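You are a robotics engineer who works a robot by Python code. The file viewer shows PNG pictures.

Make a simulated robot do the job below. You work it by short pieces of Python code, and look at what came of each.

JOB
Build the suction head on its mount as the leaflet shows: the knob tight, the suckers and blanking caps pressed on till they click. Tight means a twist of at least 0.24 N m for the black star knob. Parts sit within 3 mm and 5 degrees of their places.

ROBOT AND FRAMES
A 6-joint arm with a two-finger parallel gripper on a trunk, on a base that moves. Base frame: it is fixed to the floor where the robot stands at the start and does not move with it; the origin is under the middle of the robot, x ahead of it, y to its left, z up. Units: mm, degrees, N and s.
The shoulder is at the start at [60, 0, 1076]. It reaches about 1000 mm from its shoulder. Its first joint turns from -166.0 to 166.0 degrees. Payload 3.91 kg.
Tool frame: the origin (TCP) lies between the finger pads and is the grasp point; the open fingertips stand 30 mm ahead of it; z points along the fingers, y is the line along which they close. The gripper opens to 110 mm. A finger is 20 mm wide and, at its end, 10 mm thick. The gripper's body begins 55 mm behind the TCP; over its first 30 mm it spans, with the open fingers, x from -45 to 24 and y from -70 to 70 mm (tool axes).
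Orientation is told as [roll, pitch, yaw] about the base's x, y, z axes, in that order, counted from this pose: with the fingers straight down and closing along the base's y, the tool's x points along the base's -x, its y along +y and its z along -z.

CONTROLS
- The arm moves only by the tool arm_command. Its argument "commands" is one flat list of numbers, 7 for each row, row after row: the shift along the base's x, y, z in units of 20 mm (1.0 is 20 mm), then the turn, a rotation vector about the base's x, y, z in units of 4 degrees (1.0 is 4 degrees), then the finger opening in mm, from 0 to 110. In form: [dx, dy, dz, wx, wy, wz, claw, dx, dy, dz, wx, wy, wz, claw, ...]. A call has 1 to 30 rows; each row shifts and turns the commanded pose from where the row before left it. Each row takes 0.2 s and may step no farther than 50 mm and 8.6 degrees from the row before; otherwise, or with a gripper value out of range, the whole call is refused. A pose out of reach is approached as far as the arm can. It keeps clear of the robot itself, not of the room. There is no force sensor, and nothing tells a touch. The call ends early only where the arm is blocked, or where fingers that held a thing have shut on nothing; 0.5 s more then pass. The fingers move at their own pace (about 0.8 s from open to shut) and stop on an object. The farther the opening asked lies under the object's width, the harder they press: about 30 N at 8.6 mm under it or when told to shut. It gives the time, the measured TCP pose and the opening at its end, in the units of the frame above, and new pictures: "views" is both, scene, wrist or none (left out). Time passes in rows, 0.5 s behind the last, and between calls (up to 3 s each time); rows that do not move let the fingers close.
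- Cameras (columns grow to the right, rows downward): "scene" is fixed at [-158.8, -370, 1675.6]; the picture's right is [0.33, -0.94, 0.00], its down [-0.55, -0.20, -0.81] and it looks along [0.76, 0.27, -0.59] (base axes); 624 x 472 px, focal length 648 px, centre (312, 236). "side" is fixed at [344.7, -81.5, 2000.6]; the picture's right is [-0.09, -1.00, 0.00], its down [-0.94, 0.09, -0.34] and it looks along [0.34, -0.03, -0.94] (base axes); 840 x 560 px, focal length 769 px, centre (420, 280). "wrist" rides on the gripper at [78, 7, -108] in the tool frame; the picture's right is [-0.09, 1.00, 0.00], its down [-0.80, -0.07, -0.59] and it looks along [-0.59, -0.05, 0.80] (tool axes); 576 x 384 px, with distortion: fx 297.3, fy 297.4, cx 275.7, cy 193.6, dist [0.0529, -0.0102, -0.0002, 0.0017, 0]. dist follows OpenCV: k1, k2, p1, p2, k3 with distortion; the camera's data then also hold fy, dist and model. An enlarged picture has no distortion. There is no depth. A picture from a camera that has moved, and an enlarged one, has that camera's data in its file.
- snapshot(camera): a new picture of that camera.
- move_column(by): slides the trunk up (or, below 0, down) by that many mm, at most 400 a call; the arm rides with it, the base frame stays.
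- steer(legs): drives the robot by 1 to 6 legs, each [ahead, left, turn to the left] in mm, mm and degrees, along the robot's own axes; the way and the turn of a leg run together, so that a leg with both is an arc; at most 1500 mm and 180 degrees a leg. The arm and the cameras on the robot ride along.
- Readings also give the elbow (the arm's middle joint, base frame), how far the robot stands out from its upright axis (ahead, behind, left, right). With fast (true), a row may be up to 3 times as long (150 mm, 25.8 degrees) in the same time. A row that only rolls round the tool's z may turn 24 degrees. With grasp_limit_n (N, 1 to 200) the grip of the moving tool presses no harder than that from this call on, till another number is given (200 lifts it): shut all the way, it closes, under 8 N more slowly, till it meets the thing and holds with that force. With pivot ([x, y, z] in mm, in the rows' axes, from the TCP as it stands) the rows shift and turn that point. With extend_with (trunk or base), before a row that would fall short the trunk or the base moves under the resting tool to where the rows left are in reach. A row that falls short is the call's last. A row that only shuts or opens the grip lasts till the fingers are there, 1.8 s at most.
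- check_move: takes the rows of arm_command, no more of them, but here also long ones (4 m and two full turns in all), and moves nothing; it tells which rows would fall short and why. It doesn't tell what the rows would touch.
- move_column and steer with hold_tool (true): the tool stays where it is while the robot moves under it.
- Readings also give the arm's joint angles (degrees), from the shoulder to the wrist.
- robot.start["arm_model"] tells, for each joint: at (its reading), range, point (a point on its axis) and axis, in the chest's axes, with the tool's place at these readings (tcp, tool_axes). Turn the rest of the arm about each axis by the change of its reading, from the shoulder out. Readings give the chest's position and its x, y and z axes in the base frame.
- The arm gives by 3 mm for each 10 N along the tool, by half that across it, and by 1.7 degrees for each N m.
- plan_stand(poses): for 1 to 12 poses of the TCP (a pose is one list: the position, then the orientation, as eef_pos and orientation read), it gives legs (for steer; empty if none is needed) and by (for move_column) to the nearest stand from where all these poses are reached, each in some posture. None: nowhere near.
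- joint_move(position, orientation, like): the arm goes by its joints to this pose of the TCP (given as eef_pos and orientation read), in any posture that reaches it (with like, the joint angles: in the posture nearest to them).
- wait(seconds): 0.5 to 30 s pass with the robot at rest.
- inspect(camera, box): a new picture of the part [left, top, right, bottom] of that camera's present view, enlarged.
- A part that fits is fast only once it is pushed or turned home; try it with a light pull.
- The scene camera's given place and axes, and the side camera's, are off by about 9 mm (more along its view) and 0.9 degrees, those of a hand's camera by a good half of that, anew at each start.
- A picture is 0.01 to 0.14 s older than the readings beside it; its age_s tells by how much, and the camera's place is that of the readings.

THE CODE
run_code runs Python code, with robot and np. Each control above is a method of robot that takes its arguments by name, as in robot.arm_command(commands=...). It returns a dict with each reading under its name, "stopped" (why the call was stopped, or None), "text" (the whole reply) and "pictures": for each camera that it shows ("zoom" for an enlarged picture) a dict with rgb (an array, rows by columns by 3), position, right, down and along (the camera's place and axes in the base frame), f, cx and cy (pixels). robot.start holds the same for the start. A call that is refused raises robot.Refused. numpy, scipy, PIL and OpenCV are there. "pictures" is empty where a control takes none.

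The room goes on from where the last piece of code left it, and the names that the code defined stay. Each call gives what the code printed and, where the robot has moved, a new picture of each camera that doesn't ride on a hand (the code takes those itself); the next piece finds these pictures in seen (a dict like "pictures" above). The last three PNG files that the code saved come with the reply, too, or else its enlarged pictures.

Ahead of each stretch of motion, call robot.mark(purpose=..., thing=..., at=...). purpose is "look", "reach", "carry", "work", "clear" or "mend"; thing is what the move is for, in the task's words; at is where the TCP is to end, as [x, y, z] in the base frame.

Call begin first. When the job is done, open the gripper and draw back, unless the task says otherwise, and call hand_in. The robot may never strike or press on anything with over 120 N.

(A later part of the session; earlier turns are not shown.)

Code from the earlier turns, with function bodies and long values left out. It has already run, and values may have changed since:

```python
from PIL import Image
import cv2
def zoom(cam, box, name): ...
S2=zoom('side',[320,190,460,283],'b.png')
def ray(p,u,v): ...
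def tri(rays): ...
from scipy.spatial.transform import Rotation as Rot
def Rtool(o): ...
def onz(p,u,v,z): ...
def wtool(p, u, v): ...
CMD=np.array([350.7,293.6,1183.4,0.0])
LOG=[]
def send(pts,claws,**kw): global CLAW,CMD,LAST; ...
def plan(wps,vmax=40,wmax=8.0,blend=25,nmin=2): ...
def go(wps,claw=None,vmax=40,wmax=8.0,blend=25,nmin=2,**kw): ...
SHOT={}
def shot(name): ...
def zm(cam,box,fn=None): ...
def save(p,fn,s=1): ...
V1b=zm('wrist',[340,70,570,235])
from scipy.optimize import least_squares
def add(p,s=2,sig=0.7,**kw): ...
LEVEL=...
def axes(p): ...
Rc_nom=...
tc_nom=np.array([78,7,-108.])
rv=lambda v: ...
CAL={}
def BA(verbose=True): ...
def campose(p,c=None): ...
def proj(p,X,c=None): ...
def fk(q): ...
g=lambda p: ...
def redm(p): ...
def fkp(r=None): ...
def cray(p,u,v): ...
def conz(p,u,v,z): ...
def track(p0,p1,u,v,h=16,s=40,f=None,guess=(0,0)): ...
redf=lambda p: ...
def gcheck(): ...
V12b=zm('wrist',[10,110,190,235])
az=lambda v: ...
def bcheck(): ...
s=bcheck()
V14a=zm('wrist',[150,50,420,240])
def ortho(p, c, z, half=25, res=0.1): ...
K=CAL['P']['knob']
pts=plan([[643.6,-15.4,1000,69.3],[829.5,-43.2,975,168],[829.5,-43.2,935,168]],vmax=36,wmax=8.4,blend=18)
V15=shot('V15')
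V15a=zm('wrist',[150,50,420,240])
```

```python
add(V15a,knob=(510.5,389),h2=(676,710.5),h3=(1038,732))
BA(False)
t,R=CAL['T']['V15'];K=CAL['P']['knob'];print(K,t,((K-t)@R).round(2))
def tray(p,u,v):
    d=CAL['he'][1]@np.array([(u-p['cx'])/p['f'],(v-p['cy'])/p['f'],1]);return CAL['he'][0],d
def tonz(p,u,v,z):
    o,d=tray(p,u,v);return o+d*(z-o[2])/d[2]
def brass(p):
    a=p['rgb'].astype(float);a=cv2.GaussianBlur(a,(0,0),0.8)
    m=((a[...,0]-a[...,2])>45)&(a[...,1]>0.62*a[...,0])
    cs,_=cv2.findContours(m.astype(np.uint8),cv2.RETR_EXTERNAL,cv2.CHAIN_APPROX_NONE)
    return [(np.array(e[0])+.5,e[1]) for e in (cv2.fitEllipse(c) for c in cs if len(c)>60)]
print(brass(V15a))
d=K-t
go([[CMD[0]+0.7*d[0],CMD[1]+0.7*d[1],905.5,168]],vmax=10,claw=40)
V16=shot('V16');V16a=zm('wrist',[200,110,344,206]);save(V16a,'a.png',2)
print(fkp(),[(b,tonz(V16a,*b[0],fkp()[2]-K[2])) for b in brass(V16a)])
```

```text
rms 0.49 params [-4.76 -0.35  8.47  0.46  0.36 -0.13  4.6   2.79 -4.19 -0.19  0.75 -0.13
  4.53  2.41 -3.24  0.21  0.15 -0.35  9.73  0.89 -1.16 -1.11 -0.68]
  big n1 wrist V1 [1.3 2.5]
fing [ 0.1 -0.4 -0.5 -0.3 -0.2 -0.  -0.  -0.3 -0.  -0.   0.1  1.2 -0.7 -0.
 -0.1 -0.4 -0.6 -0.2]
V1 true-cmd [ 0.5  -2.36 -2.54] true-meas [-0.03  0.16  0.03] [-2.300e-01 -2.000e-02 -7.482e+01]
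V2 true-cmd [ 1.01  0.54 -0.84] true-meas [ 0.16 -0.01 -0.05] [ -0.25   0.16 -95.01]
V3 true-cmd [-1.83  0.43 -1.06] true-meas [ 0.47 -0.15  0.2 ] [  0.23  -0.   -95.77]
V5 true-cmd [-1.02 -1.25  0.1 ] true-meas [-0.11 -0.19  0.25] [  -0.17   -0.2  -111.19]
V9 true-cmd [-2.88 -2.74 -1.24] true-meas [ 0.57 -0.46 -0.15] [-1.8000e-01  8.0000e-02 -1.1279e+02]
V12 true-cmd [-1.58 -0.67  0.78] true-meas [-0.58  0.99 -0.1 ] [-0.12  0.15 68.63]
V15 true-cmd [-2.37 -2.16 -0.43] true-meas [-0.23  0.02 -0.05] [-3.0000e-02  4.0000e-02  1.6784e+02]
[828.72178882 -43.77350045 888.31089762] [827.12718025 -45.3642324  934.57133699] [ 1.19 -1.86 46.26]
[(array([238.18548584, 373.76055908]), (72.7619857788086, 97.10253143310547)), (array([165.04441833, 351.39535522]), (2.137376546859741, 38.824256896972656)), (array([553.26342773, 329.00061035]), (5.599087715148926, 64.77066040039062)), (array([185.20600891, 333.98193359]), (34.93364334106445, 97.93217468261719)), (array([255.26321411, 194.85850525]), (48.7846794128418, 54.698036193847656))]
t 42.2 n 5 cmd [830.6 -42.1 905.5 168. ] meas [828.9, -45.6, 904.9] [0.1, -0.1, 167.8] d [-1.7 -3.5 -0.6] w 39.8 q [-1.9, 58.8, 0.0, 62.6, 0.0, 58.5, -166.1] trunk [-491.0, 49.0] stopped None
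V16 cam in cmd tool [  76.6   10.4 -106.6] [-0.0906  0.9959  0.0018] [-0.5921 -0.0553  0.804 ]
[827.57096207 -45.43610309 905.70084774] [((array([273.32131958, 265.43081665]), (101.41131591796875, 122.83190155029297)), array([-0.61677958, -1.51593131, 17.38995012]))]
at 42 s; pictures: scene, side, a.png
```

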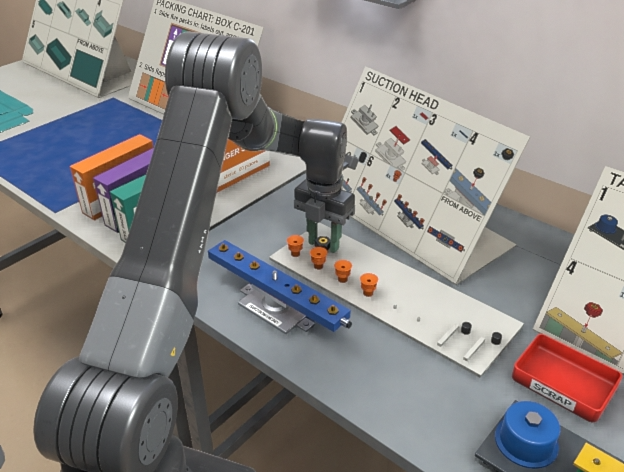

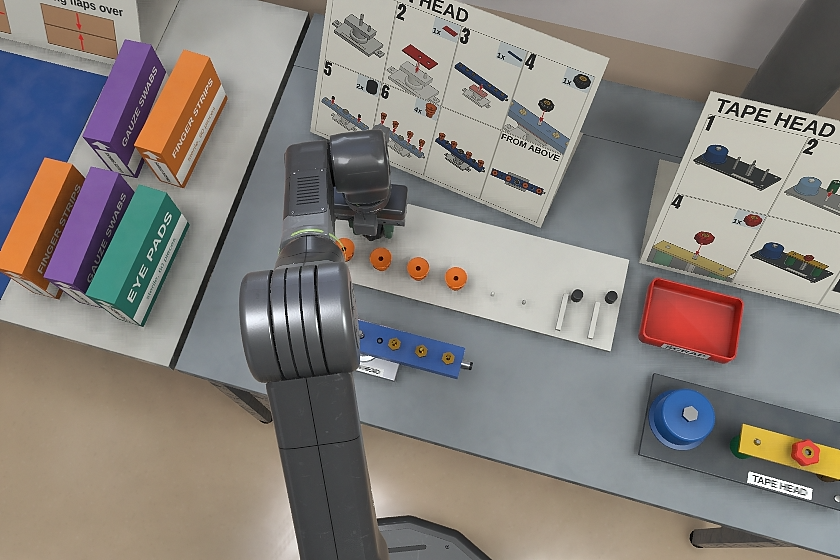

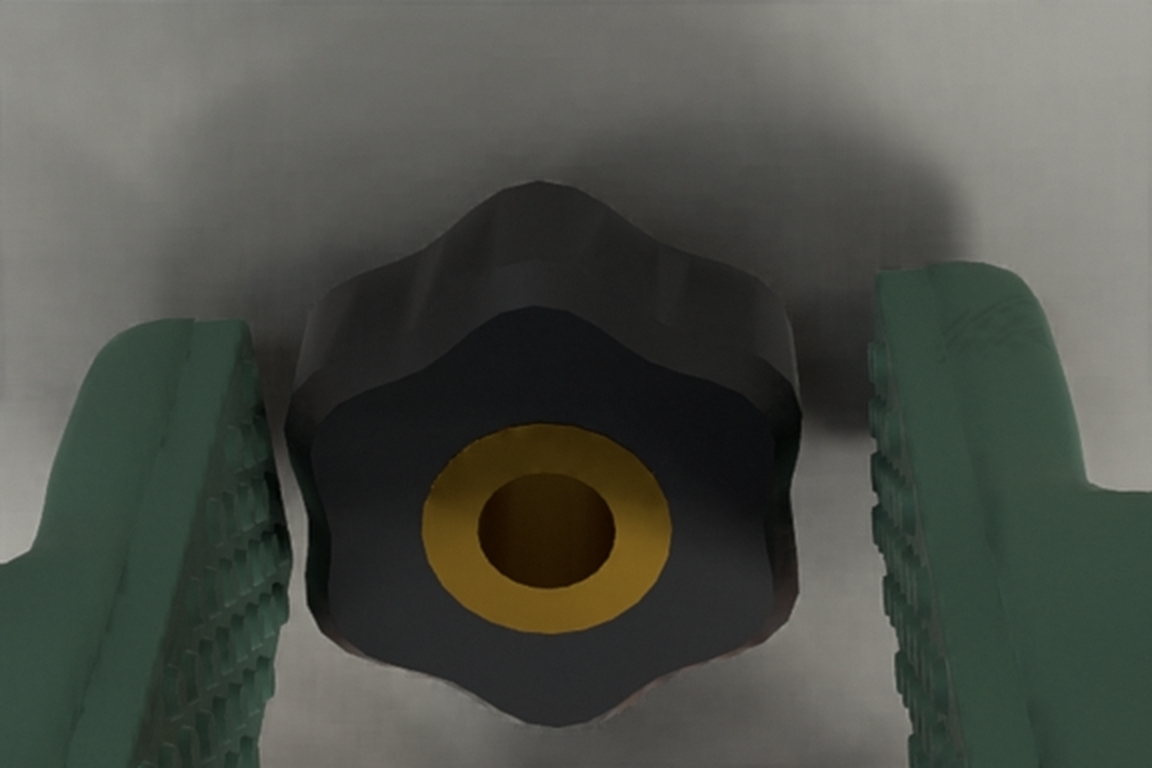

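```python
q=CMD+[-0.3,1.6,0,0.2]
send([q,q],[40,0],grasp_limit_n=200)
V17=shot('V17');V17a=zm('wrist',[200,110,344,206]);save(V17a,'a.png',1)
print(fkp(),[(b,tonz(V17a,*b[0],fkp()[2]-K[2])) for b in brass(V17a)])
```

```text
t 42.8 n 2 cmd [830.3 -40.5 905.5 168.2] meas [826.3, -43.5, 905.5] [0.1, -0.1, 167.8] d [-4. -3.  0.] w 34.7 q [-2.1, 58.7, 0.0, 62.7, 0.0, 58.5, -165.9] trunk [-491.0, 49.0] stopped None
V17 cam in cmd tool [  76.5   10.5 -106.8] [-9.470e-02  9.955e-01 -4.000e-04] [-0.5914 -0.0559  0.8045]
[827.25825013 -43.2701696  906.29861829] [((array([284.26586914, 265.93545532]), (89.17084503173828, 118.51323699951172)), array([-1.19333884, -0.16488497, 17.98772066]))]
at 43 s; pictures: scene, side, a.png
```

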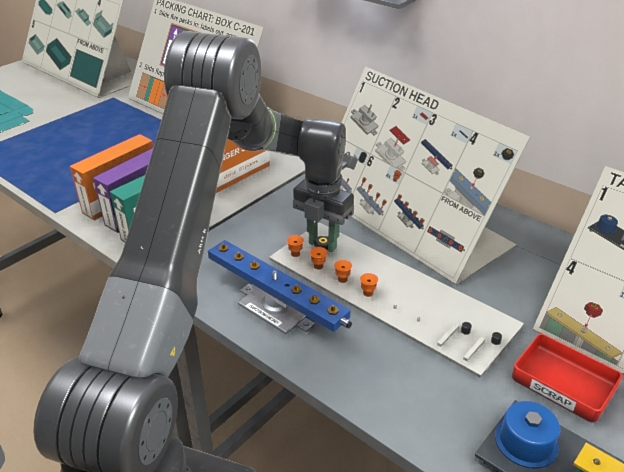

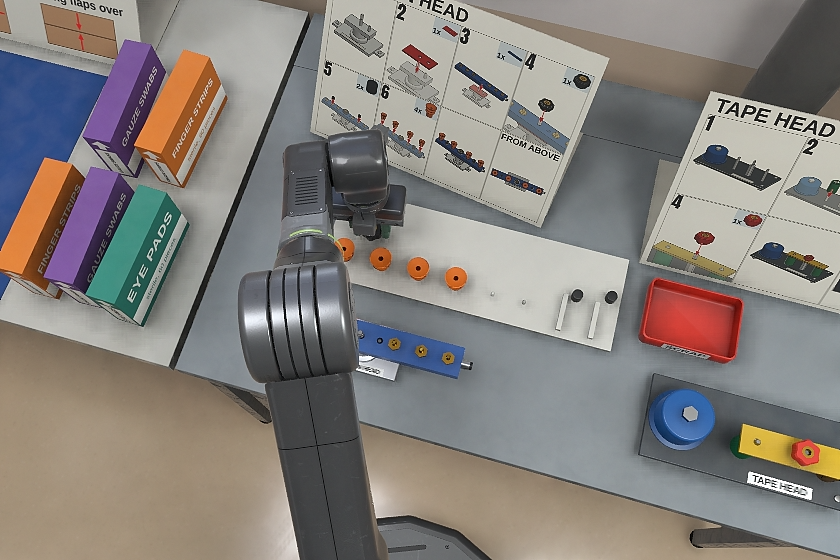

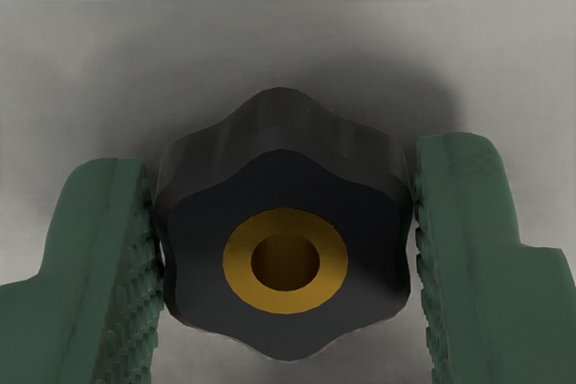

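```python
V17b=zm('wrist',[200,110,344,206]);print(brass(V17b))
robot.mark(purpose='carry',thing='black star knob',at=[643,-17,975])
go([CMD+[0,0,95,0],[644.5,-15.7,1010,174],[644.5,-15.7,990,174]],vmax=36,blend=35)
V18=shot('V18');V18a=zm('wrist',[200,110,344,206]);save(V18a,'a.png',1)
print(fkp(),[(b,tonz(V18a,*b[0],17.7)) for b in brass(V18a)])
V18s=zm('scene',[225,225,329,304]);save(V18s,'b.png',2)
V18b=zm('wrist',[60,20,480,250]);save(V18b,'c.png',2)
```

```text
[(array([283.24404907, 267.17474365]), (86.36293029785156, 117.6339340209961))]
t 45.3 n 10 cmd [644.5 -15.7 990.  174. ] meas [641.7, -20.9, 991.1] [-0.3, 0.0, 173.8] d [-2.8 -5.2  1.1] w 34.7 q [-6.0, 32.8, 0.0, 97.1, 0.2, 50.2, -168.2] trunk [-491.0, 49.0] stopped None
V18 cam in cmd tool [  76.1   11.3 -107. ] [-0.0898  0.9959  0.0018] [-0.593  -0.0549  0.8034]
[641.13890248 -19.889878   989.56806411] [((array([187.94689941, 379.36386108]), (10.285055160522461, 45.649757385253906)), array([-18.54918032, -15.10722626,  17.7       ])), ((array([283.87539673, 265.91143799]), (93.93468475341797, 125.90027618408203)), array([-0.99924714, -0.19339437, 17.7       ])), ((array([555.70257568, 185.45024109]), (45.05870819091797, 104.37911224365234)), array([ 8.07237003, 34.19068502, 17.7       ]))]
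at 45 s; pictures: scene, side, a.png, b.png, c.png
```

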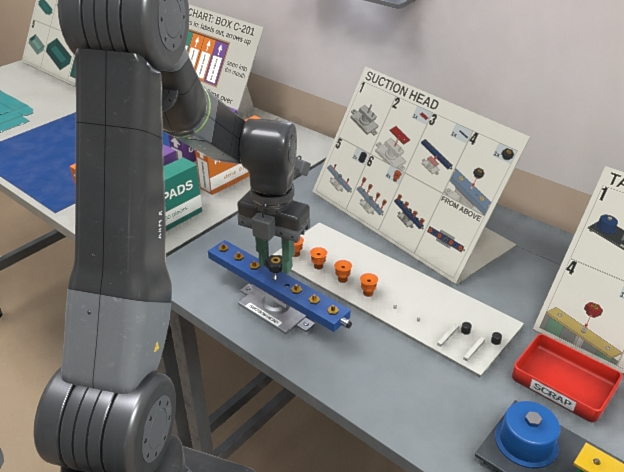

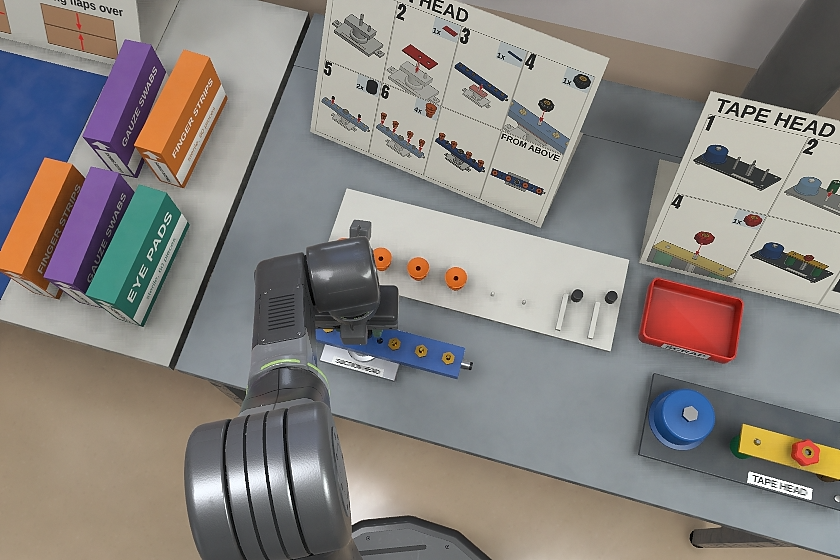

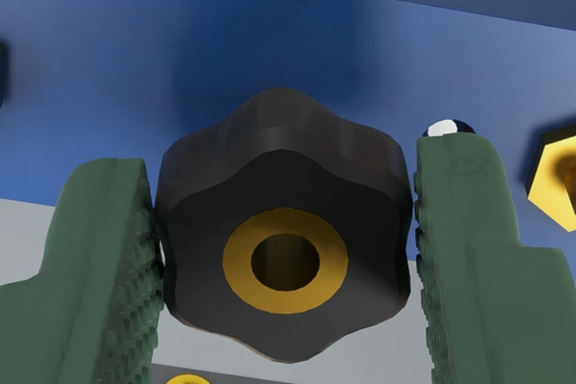

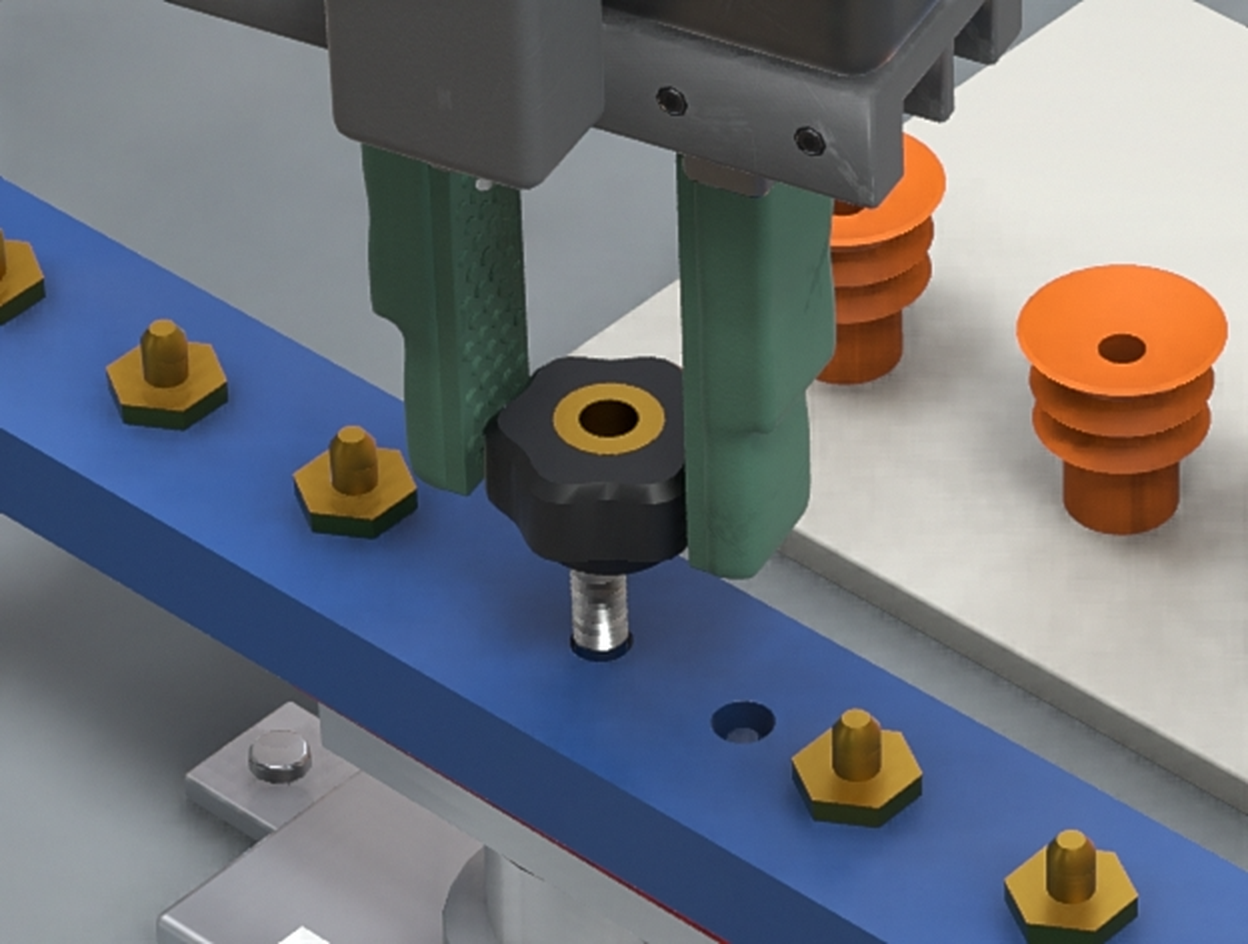

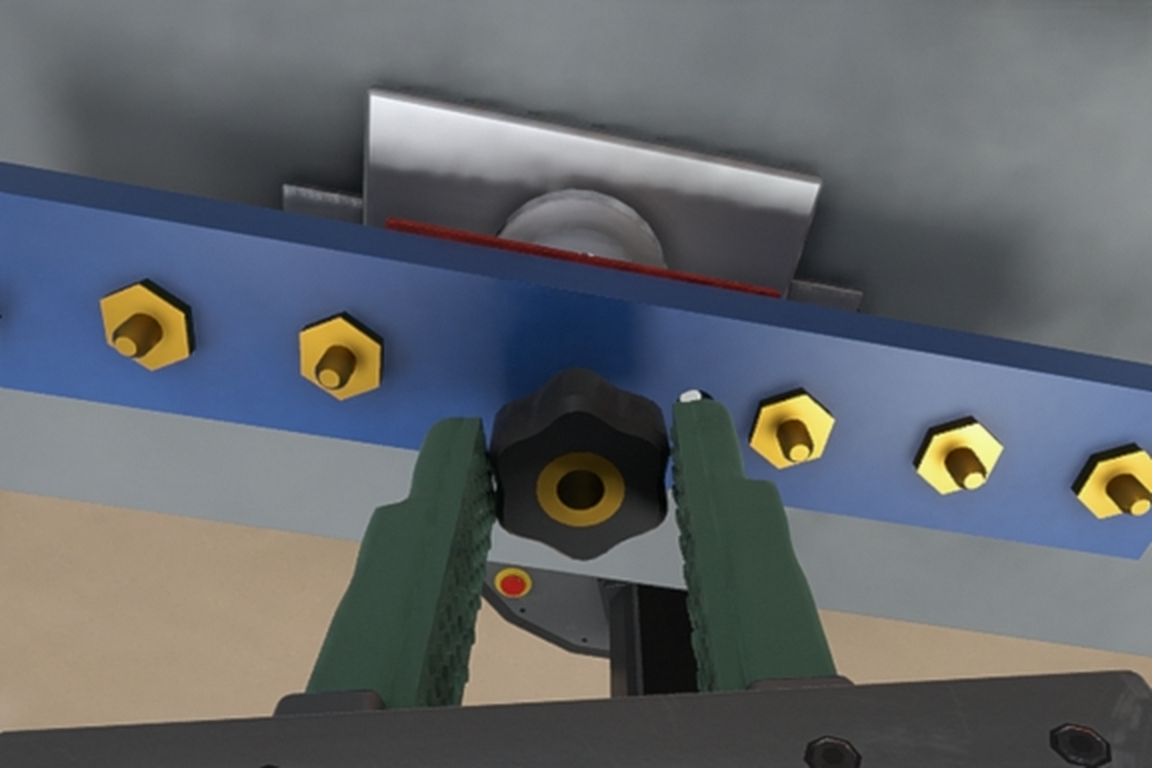

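```python
V18d=zm('side',[345,298,485,391]);save(V18d,'a.png',2)
V18e=zm('scene',[195,225,299,304]);save(V18e,'b.png',2)
V18f=zm('scene',[260,260,364,339]);save(V18f,'c.png',2)
```

```text
at 45 s; pictures: a.png, b.png, c.png
```

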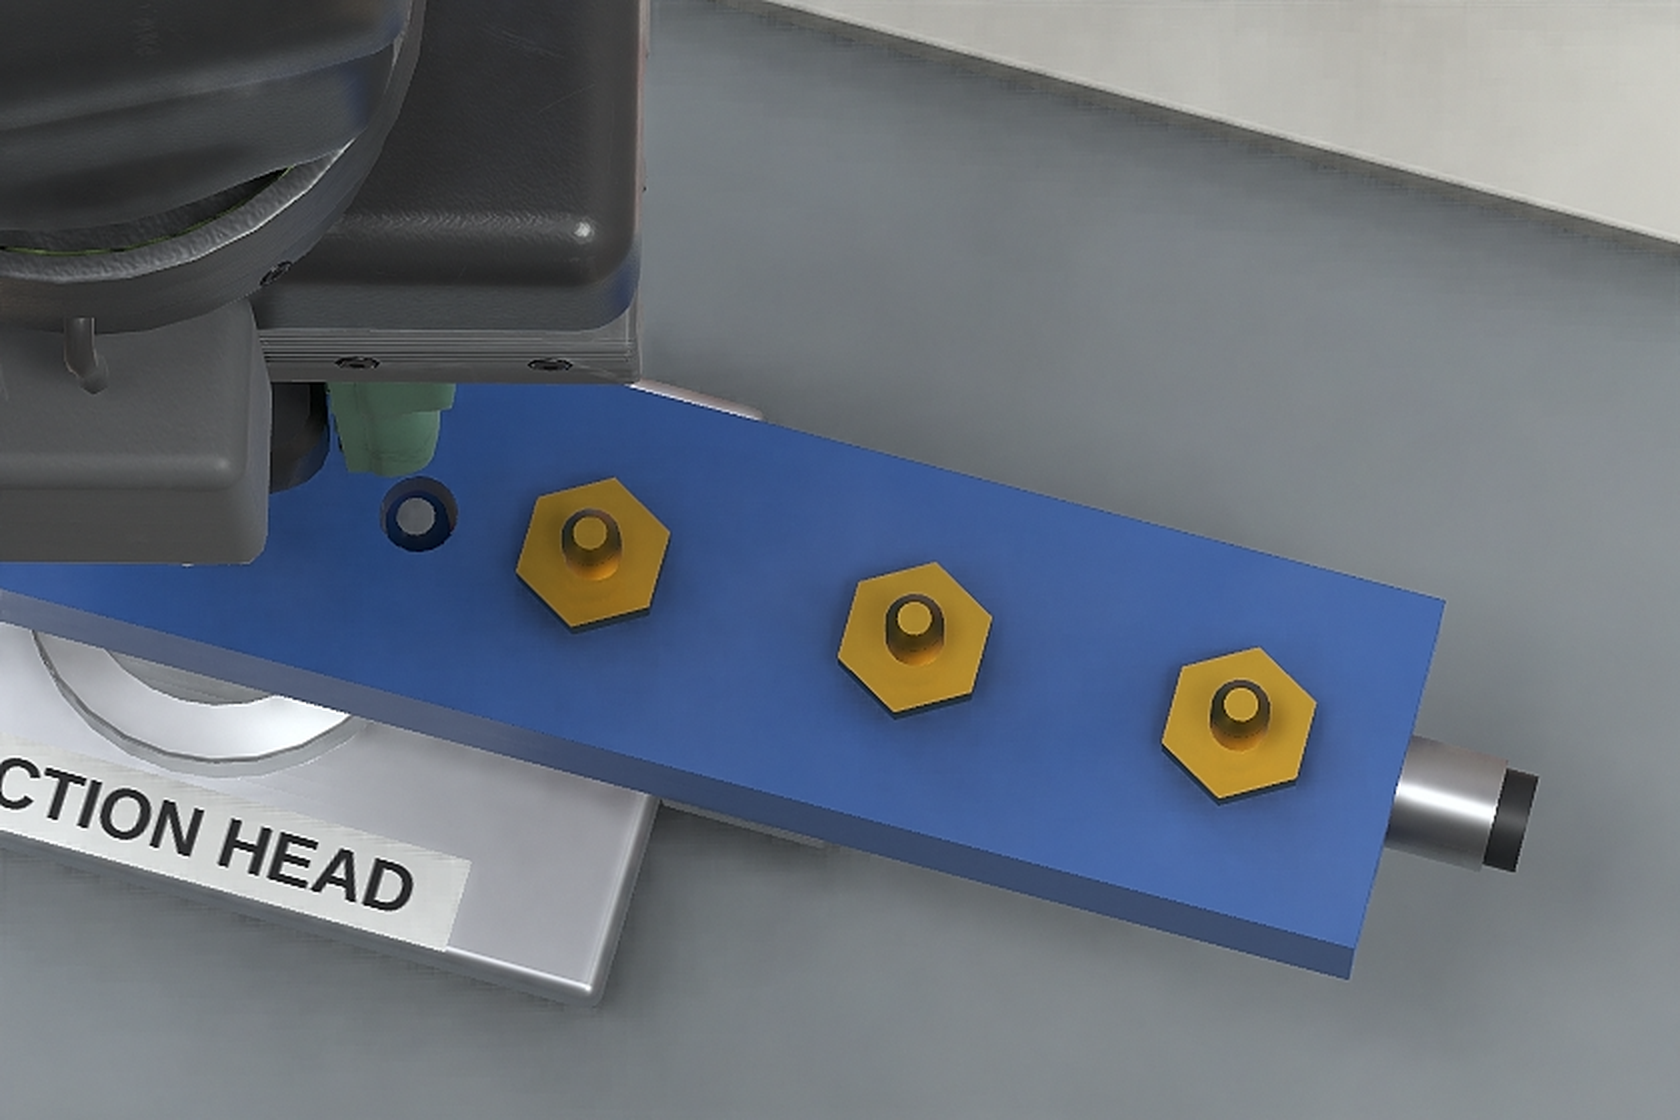

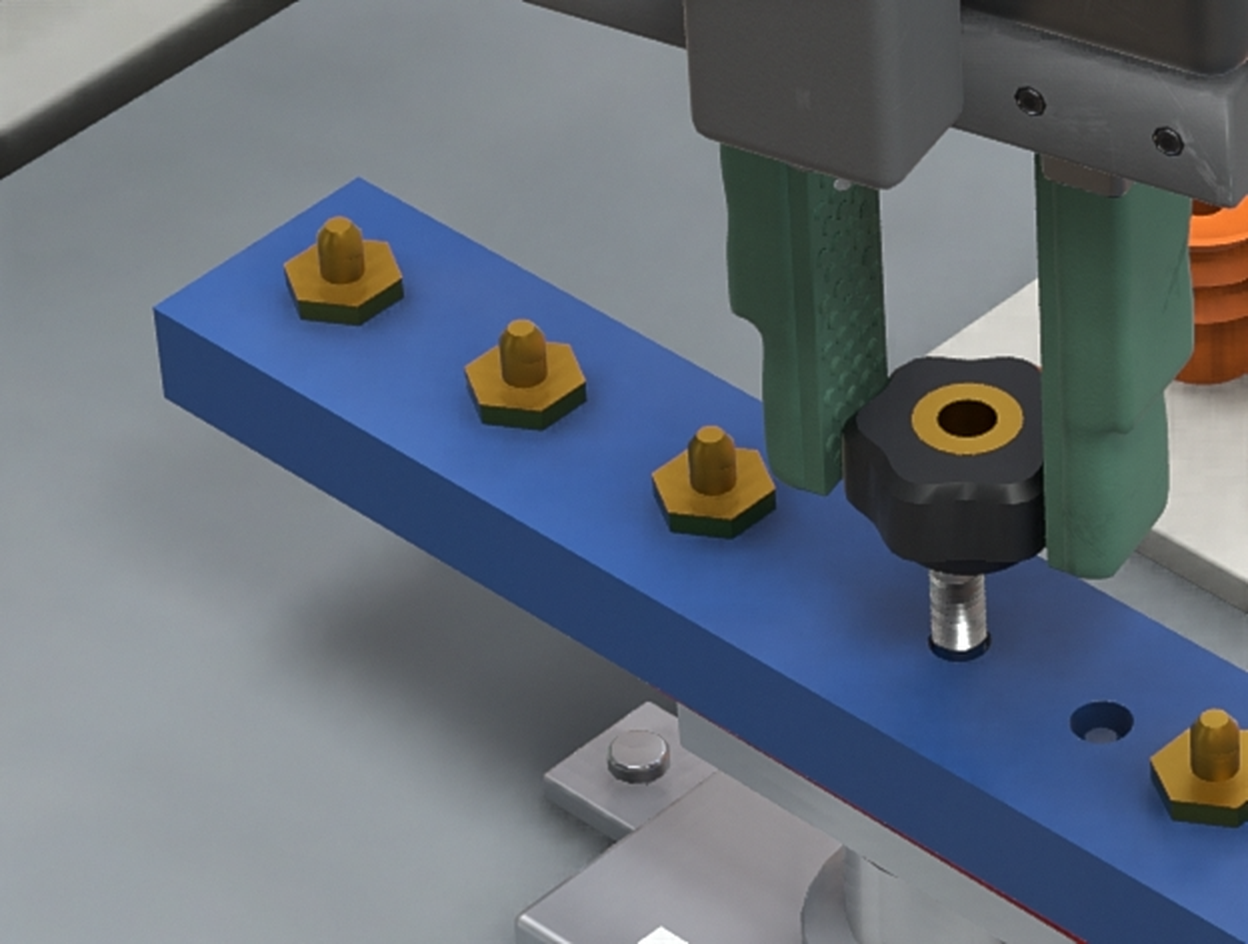

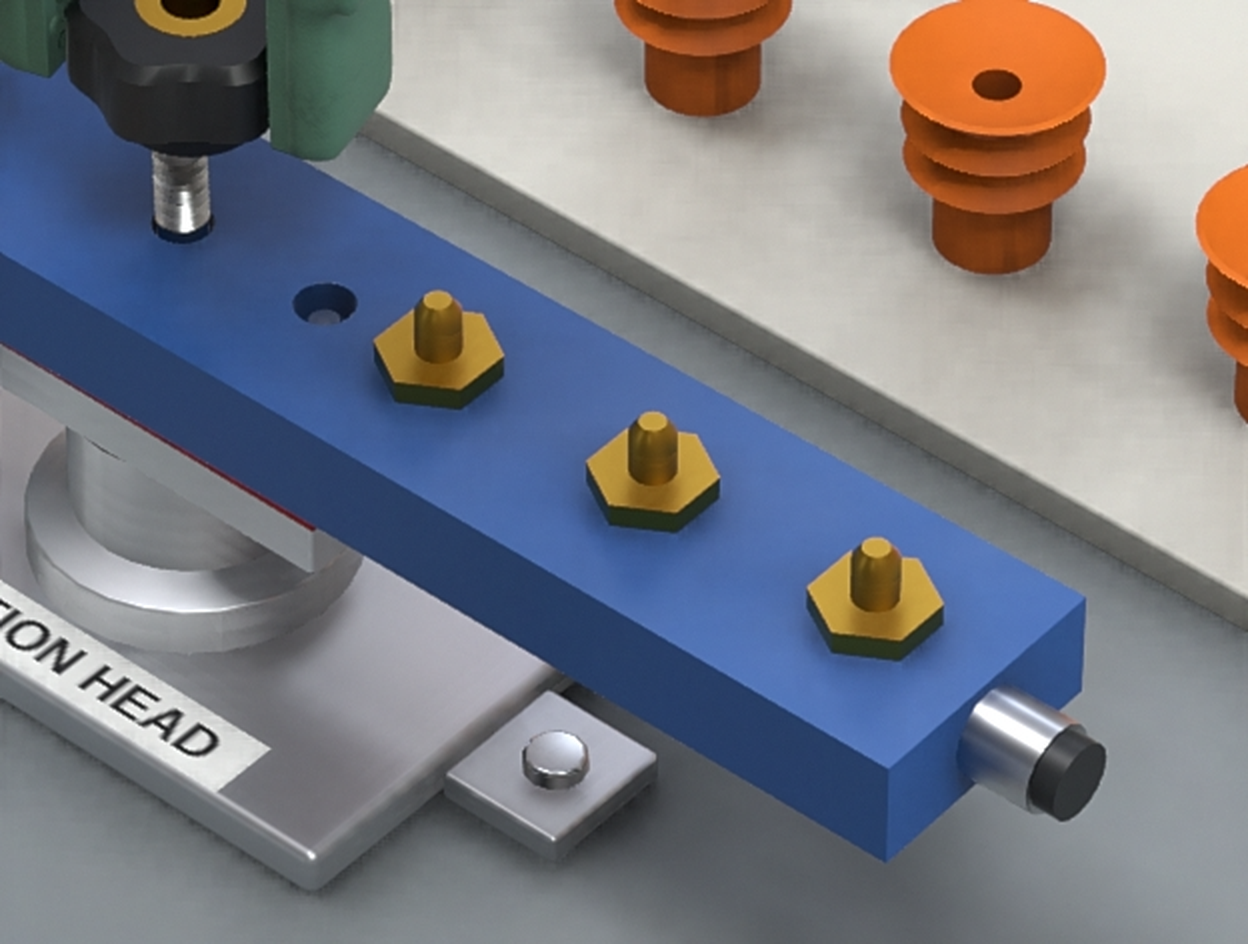

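```python
add(V18d,M3=(590,532.5),M2=(914,617.5),M1=(1240.5,704))
add(V18f,M3=(437,300.5),M2=(652.5,420),M1=(876,546.5))
add(V18e,M4=(709.5,434.5),M5=(520.5,328),K=(967.5,418))
add(V18b,M5=(124.5,347),M4=(328.5,379),M3=(799,452.5),M2=(973,481),M1=(1140.5,508))
add(V18a,1,K=(285.5,262))
LEVEL.append(['M1','M2','M3','M4','M5'])
SHOT['V18']['contact']=True
BA(False)
t,R=CAL['T']['V18']
for n in ['K','M1','M2','M3','M4','M5','stud_top']:print(n,CAL['P'][n].round(2),((CAL['P'][n]-t)@R).round(2))
print(conz(V18e,338/2,225/2,CAL['P']['M5'][2]))
for c,r in LOG:print(c.round(1),(fkp(r)-c[:3]).round(1))
```

```text
rms 0.47 params [-4.43 -0.64  8.51  0.48  0.37 -0.14  4.82  2.65 -4.2  -0.17  0.76 -0.14
  4.47  2.4  -3.2   0.21  0.16 -0.35  9.72  0.87 -1.1  -1.14 -0.64]
  big n1 wrist V1 [1.3 2.5]
fing [ 0.1 -0.4 -0.5 -0.2 -0.2 -0.  -0.  -0.3  0.  -0.   0.1  1.2 -0.7 -0.
 -0.2 -0.3 -0.6 -0.2]
V1 true-cmd [ 0.59 -2.41 -2.46] true-meas [0.06 0.11 0.1 ] [-2.300e-01 -2.000e-02 -7.483e+01]
V2 true-cmd [ 1.05  0.53 -0.82] true-meas [ 0.2  -0.03 -0.03] [ -0.25   0.17 -95.01]
V3 true-cmd [-1.79  0.43 -1.03] true-meas [ 0.51 -0.15  0.23] [ 2.300e-01 -1.000e-02 -9.577e+01]
V5 true-cmd [-0.92 -1.28  0.16] true-meas [-0.01 -0.23  0.31] [  -0.18   -0.2  -111.2 ]
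V9 true-cmd [-2.85 -2.74 -1.21] true-meas [ 0.61 -0.47 -0.12] [-1.8000e-01  8.0000e-02 -1.1279e+02]
V12 true-cmd [-1.48 -0.73  0.84] true-meas [-0.49  0.93 -0.04] [-0.12  0.15 68.63]
V15 true-cmd [-2.34 -2.21 -0.4 ] true-meas [-0.2  -0.02 -0.02] [-3.0000e-02  4.0000e-02  1.6784e+02]
V18 true-cmd [-2.97 -4.1  -0.24] true-meas [-0.43  0.2  -0.32] [-2.4000e-01 -2.0000e-02  1.7385e+02]
K [642.15 -19.98 973.71] [ 0.64  0.18 16.05]
M1 [ 595.8  -138.7   944.34] [-32.7  123.3   44.91]
M2 [ 610.02 -101.29  944.34] [-22.57  84.58  45.07]
M3 [624.1  -63.93 944.27] [-12.58  45.93  45.3 ]
M4 [659.4   29.62 944.3 ] [ 12.49 -50.87  45.67]
M5 [673.57  67.05 944.3 ] [ 22.57 -89.59  45.82]
stud_top [642.78 -16.82 946.63] [ 0.94 -2.92 43.15]
[687.67544832 104.32977575 944.30440374]
[ 640.  -15. 1045.  -75.] [-0.  -3.  -2.6]
[ 698. -232.  985.  -95.] [ 0.8  1.  -0.8]
[ 696.5 -241.3  903.5  -96. ] [-1.7  0.7 -1. ]
[ 698.7 -241.3  903.5  -96. ] [-0.9  0.6  0. ]
[ 642.5  -16.7  979.  -111.1] [-1.1 -1.   0.4]
[ 643.3  -16.3  974.5 -111.1] [-0.8 -1.3  0.3]
[ 643.3  -16.3  954.5 -111.1] [-1.6 -1.6  0.1]
[ 644.1  -16.2  935.5 -111.1] [-0.3 -1.4  1.2]
[ 643.6  -16.2  934.7 -111.1] [-0.2 -2.   0.5]
[ 784.2 -249.5  930.  -112.6] [-3.1 -2.1 -1.1]
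[ 785.5 -248.7  902.5 -112.5] [-2.1 -0.2 -0.4]
[ 785.5 -248.7  902.5 -112.5] [-1.8 -0.3  0.7]
[ 785.5 -248.7  947.5 -112.5] [-2.7 -1.2  0.9]
[643.3 -16.3 987.   68.9] [-1.6 -1.3  1.2]
[644.1 -15.9 981.5  69. ] [-0.7 -2.3 -0.1]
[643.9 -14.7 981.5  69. ] [-0.4 -2.  -0.1]
[643.6 -14.7 964.5  69. ] [-2.  -1.1  0.5]
[643.6 -15.4 944.5  69.3] [-1.7 -1.9  2.8]
[643.6 -15.4 944.5  69.3] [-2.6 -3.  -0.2]
[829.5 -43.2 935.  168. ] [-3.8 -2.3 -0.6]
[830.6 -42.1 905.5 168. ] [-3.  -3.3  0.2]
[830.3 -40.5 905.5 168.2] [-3.1 -2.8  0.8]
[644.5 -15.7 990.  174. ] [-3.4 -4.2 -0.4]
at 45 s; pictures: none, as the robot has not moved
```

```python
def wpose(name,obs,extra=None):
    """pose of the tool for a shot from [(pic,X,u,v)] world points in wrist pics; extra: [(pic,Xtool,u,v)] tool points in fixed pics"""
    S=SHOT[name];Rm=Rot.from_matrix([Rtool(S['r']['orientation']),axes(S['p'])@Rc_nom.T]).mean().as_matrix()
    tm=(np.array(S['r']['eef_pos'])+S['p']['position']-Rm@tc_nom+2*fkp(S['r']))/4
    def res(x):
        t,R=CAL['T'][name]=(tm+x[:3],rv(x[3:])@Rm);r=list(x[:3]/.7)+list(x[3:]/.08)
        for p,X,u,v in obs:r+=list((proj(p,X)-[u,v])/.6)
        for p,X,u,v in extra or []:r+=list((proj(p,t+R@X)-[u,v])/.7)
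        return r
    so=least_squares(res,np.zeros(6),loss='soft_l1',f_scale=2);r=res(so.x);print('wpose',name,CAL['T'][name][0].round(2),'dx',so.x.round(2),'res',np.round(r[6:],1))
    return CAL['T'][name]
KT=(CAL['P']['K']-CAL['T']['V18'][0])@CAL['T']['V18'][1]
def kcheck(name):
    shot(name);w=zm('wrist',[60,20,480,250]);s=zm('scene',[195,225,299,304]);wpose(name,[])
    obs=[]
    for n in ['M5','M4','M3','M2']:
        a=proj(V18b,CAL['P'][n])
        u=track(V18b,w,*a,h=8,s=8,guess=proj(w,CAL['P'][n])-a)
        if u[2]>.85:obs.append((w,CAL['P'][n],u[0],u[1]))
    t,R=CAL['T'][name];a=proj(V18e,CAL['P']['K']);u=track(V18e,s,*a,h=24,s=15,guess=proj(s,t+R@KT)-a)
    t,R=wpose(name,obs,[(s,KT,u[0],u[1])])
    print('knob top',(t+R@KT).round(2),'bottom-stud',(t+R@(KT+[0,0,20.5])-CAL['P']['stud_top']).round(2))
    return w,s
go([CMD+[0.3,3.1,-4.5,0]],vmax=4)
w,s=kcheck('V19');save(s,'a.png')
```

```text
t 46.2 n 3 cmd [644.8 -12.6 985.5 174. ] meas [643.8, -15.2, 983.7] [-0.2, 0.0, 173.7] d [-1.  -2.6 -1.8] w 34.7 q [-6.6, 33.5, 0.0, 97.2, 0.2, 49.4, -167.5] trunk [-491.0, 49.0] stopped None
V19 cam in cmd tool [  75.2   10.1 -106.8] [-0.0904  0.9959  0.0022] [-0.5936 -0.0557  0.8029]
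wpose V19 [642.5  -15.06 983.94] dx [0. 0. 0. 0. 0. 0.] res []
wpose V19 [642.55 -15.03 984.05] dx [ 0.06  0.03  0.11  0.01 -0.    0.01] res [-0.1  0.1 -0.  -0.   0.1  0.1 -0.  -0.1 -0.  -0. ]
knob top [643.16 -15.22 968.  ] bottom-stud [0.38 1.68 0.88]
at 46 s; pictures: scene, side, a.png
```

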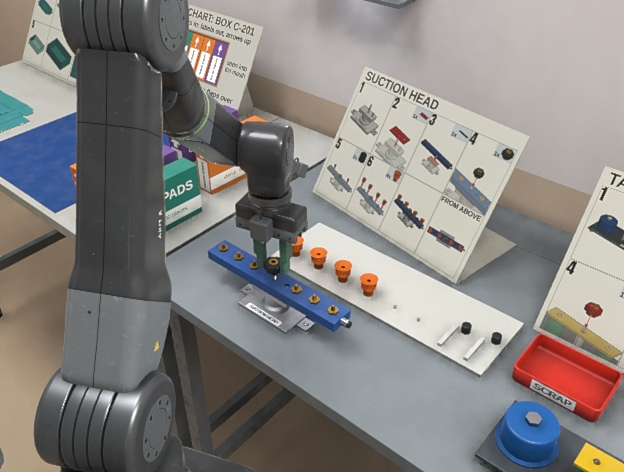

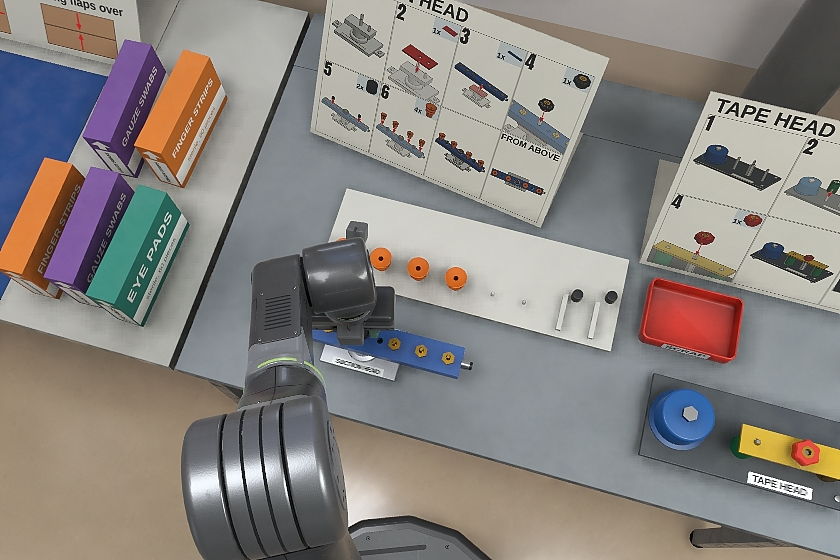

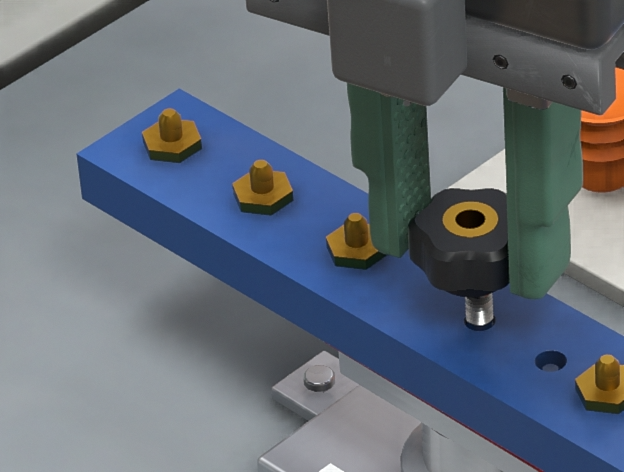

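```python
send([CMD+[-0.1,-1.5,0,0]],[0])
w,s=kcheck('V20');save(s,'a.png')
```

```text
t 46.6 n 1 cmd [644.7 -14.1 985.5 174. ] meas [644.9, -16.0, 983.0] [-0.3, 0.0, 173.8] d [ 0.2 -1.9 -2.5] w 34.7 q [-6.4, 33.5, 0.0, 97.1, 0.3, 49.4, -167.7] trunk [-491.0, 49.0] stopped None
V20 cam in cmd tool [  77.7    8.1 -107.4] [-0.0887  0.9961  0.0025] [-0.5938 -0.0548  0.8028]
wpose V20 [643.75 -15.81 984.08] dx [0. 0. 0. 0. 0. 0.] res []
wpose V20 [642.9  -16.15 984.31] dx [-0.86 -0.35  0.23 -0.02  0.01 -0.01] res [ 0.  -0.1  0.2 -0.   0.2  0.3  0.1  0.   0.3 -0. ]
knob top [643.5  -16.33 968.27] bottom-stud [0.71 0.58 1.14]
at 47 s; pictures: scene, side, a.png
```

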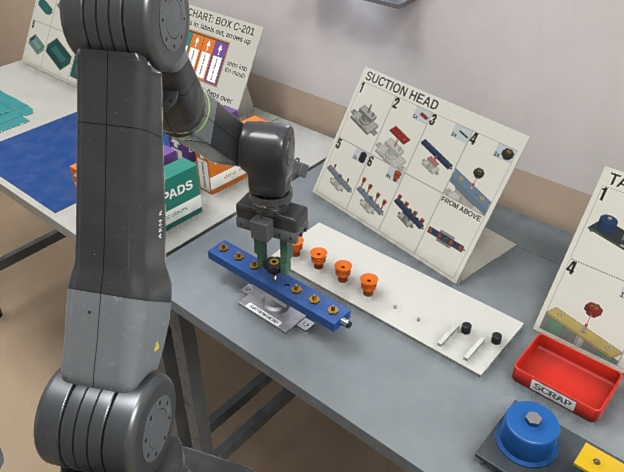

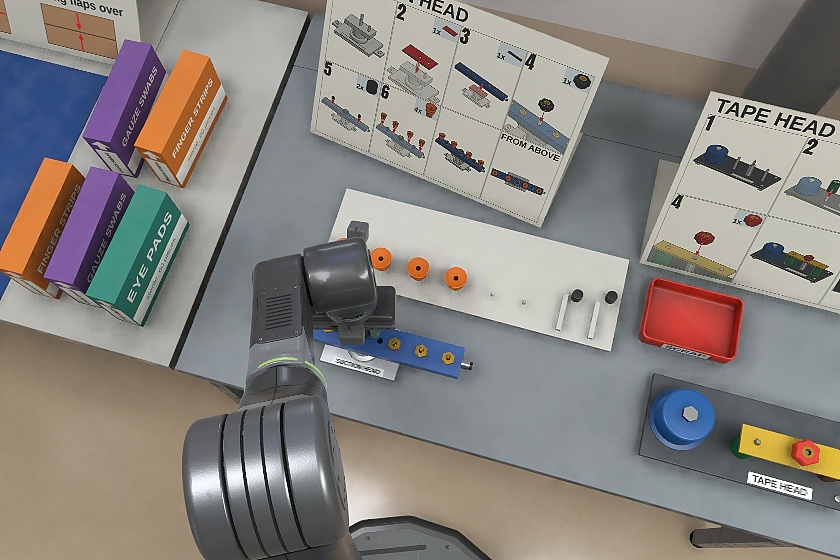

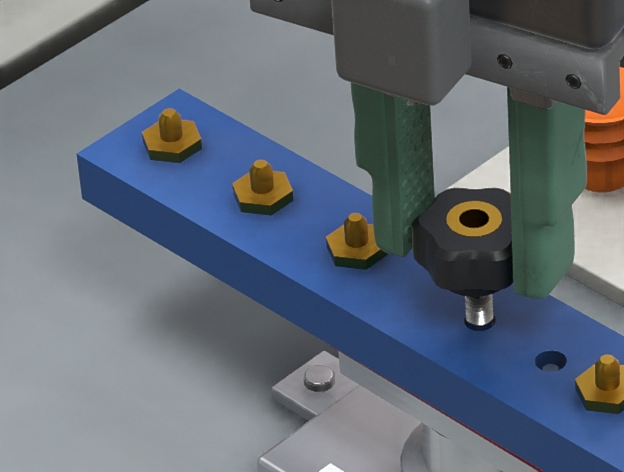

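```python
go([CMD+[-0.3,-0.3,-1,0],CMD+[-0.3,-0.3,-8,0]],vmax=2.5,blend=.5)
w,s=kcheck('V21');save(s,'a.png')
a=zm('wrist',[200,110,344,206]);print(track(V18a,a,285.5,262,h=70,s=20));save(a,'b.png')
```

```text
t 48.5 n 6 cmd [644.4 -14.4 977.5 174. ] meas [643.5, -16.1, 976.3] [-0.2, 0.0, 173.8] d [-0.9 -1.7 -1.2] w 34.7 q [-6.4, 34.2, 0.0, 97.6, 0.1, 48.3, -167.6] trunk [-491.0, 49.0] stopped None
V21 cam in cmd tool [  77.4   10.3 -108.8] [-0.0895  0.9959  0.0013] [-0.593  -0.0544  0.8034]
wpose V21 [642.61 -16.81 977.13] dx [0. 0. 0. 0. 0. 0.] res []
wpose V21 [642.22 -16.51 977.12] dx [-0.4   0.3  -0.01  0.    0.   -0.  ] res [ 0.1 -0.1 -0.1  0.1  0.1  0.1 -0.1 -0.   0.1 -0. ]
knob top [642.83 -16.7  961.08] bottom-stud [ 0.05  0.18 -6.05]
(np.float64(285.52717270329595), np.float64(262.0035382723436), np.float32(0.9890002))
at 49 s; pictures: scene, side, a.png, b.png
```

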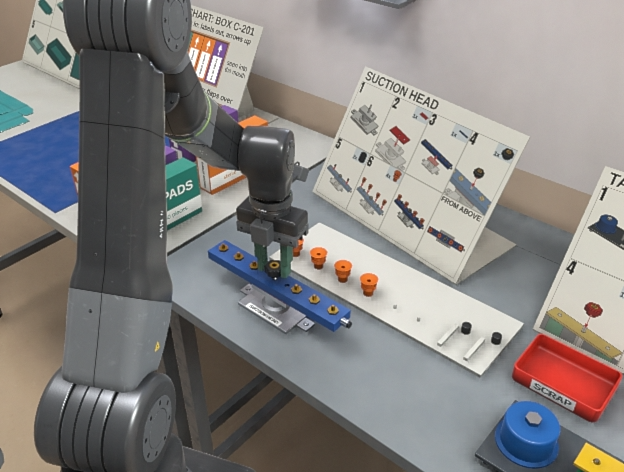

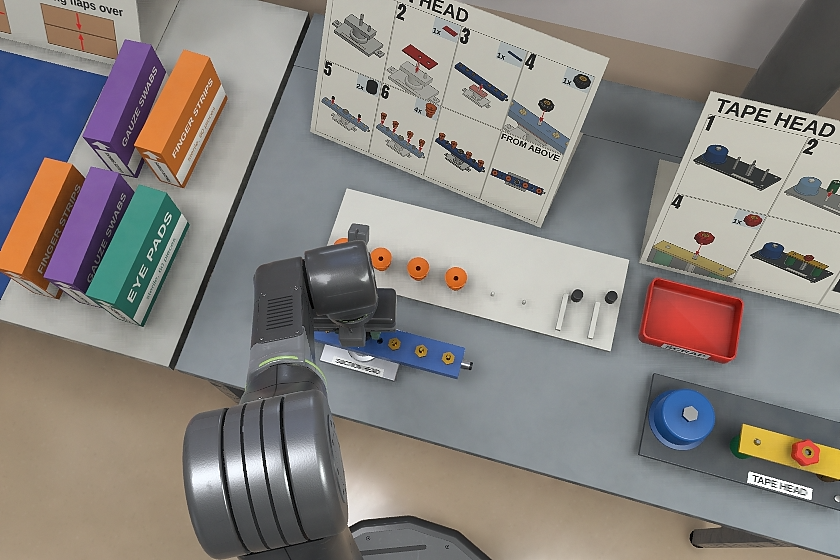

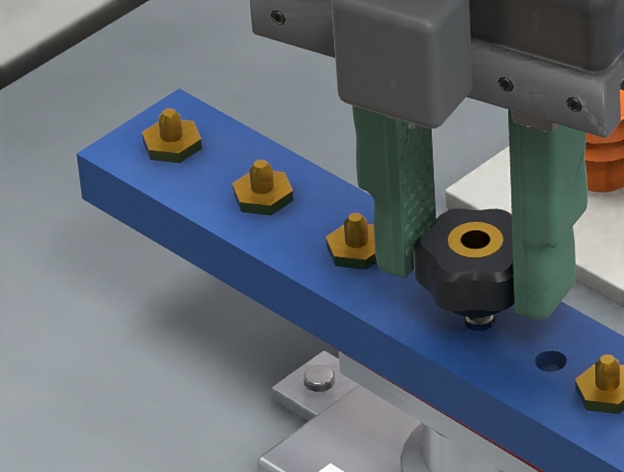

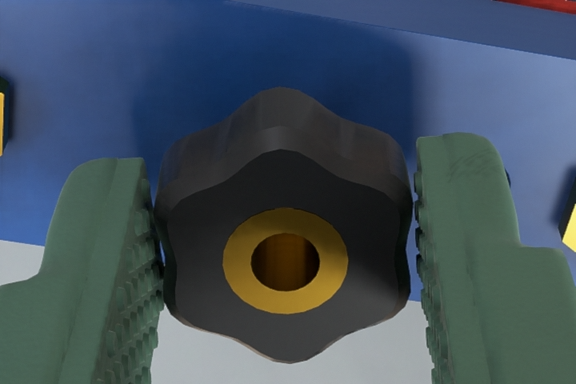

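```python
go([CMD+[0,0,-5,0]],vmax=2.5)
w,s=kcheck('V22');save(s,'a.png')
a=zm('wrist',[200,110,344,206]);print(track(V18a,a,285.5,262,h=70,s=20))
```

```text
t 49.5 n 4 cmd [644.4 -14.4 972.5 174. ] meas [642.7, -16.3, 972.2] [-0.1, -0.1, 173.9] d [-1.7 -1.9 -0.3] w 34.7 q [-6.5, 34.6, 0.0, 97.8, 0.0, 47.6, -167.5] trunk [-491.0, 49.0] stopped None
V22 cam in cmd tool [  77.     8.9 -109.1] [-0.0915  0.9958  0.    ] [-0.5943 -0.0546  0.8024]
wpose V22 [642.41 -16.28 973.07] dx [0. 0. 0. 0. 0. 0.] res []
wpose V22 [642.07 -16.77 972.84] dx [-0.34 -0.49 -0.23 -0.02  0.   -0.01] res [-0.1 -0.3 -0.2  0.1  0.2  0.2  0.4 -0.   0.2 -0.4]
knob top [642.66 -16.98 956.8 ] bottom-stud [ -0.16  -0.13 -10.33]
(np.float64(284.7256938666105), np.float64(260.02300581522286), np.float32(0.9662319))
at 50 s; pictures: scene, side, a.png
```

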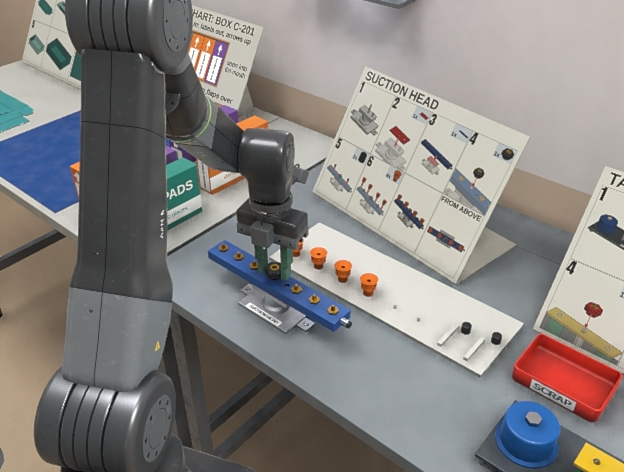

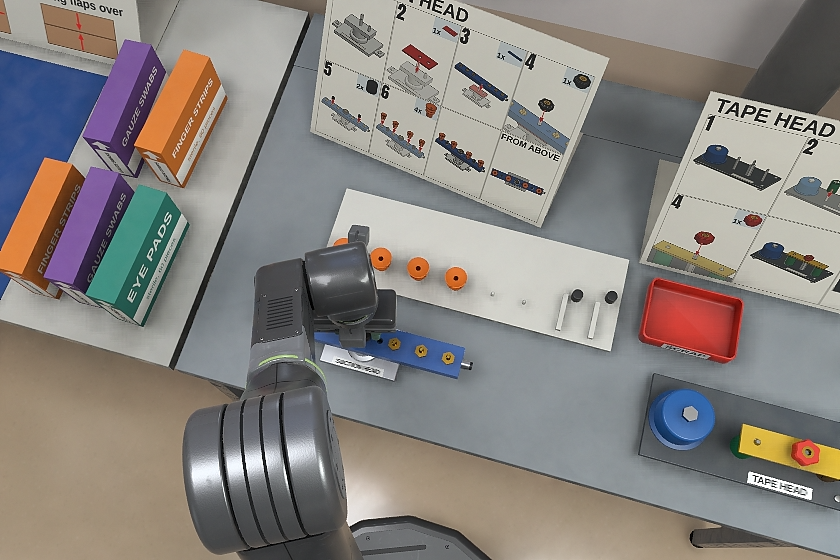

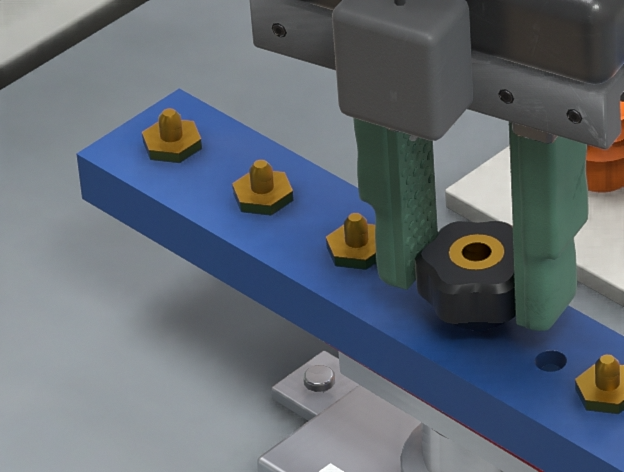

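```python
robot.mark(purpose='work',thing='black star knob',at=[642.5,-16.8,968])
go([CMD+[0,0,-3,0]],vmax=2.5)
w,s=kcheck('V23');save(s,'a.png')
a=zm('wrist',[200,110,344,206]);print(track(V18a,a,285.5,262,h=70,s=20));save(a,'b.png')
```

```text
t 50.2 n 3 cmd [644.4 -14.4 969.5 174. ] meas [642.7, -16.3, 972.1] [0.0, -0.1, 173.9] d [-1.7 -1.9  2.6] w 34.4 q [-6.5, 34.7, 0.0, 97.8, -0.1, 47.6, -167.4] trunk [-491.0, 49.0] stopped None
V23 cam in cmd tool [  76.9    8.8 -112.1] [-0.0914  0.9958 -0.0011] [-0.594  -0.0536  0.8027]
wpose V23 [642.38 -16.43 972.71] dx [0. 0. 0. 0. 0. 0.] res []
wpose V23 [642.07 -16.72 972.79] dx [-0.31 -0.3   0.09  0.   -0.    0.01] res [-0.3 -0.2 -0.1  0.2  0.3  0.2  0.3 -0.2  0.1 -0.4]
knob top [642.66 -16.96 956.75] bottom-stud [ -0.16  -0.13 -10.38]
(np.float64(284.5701107084751), np.float64(260.03251346200705), np.float32(0.9662331))
at 50 s; pictures: scene, side, a.png, b.png
```

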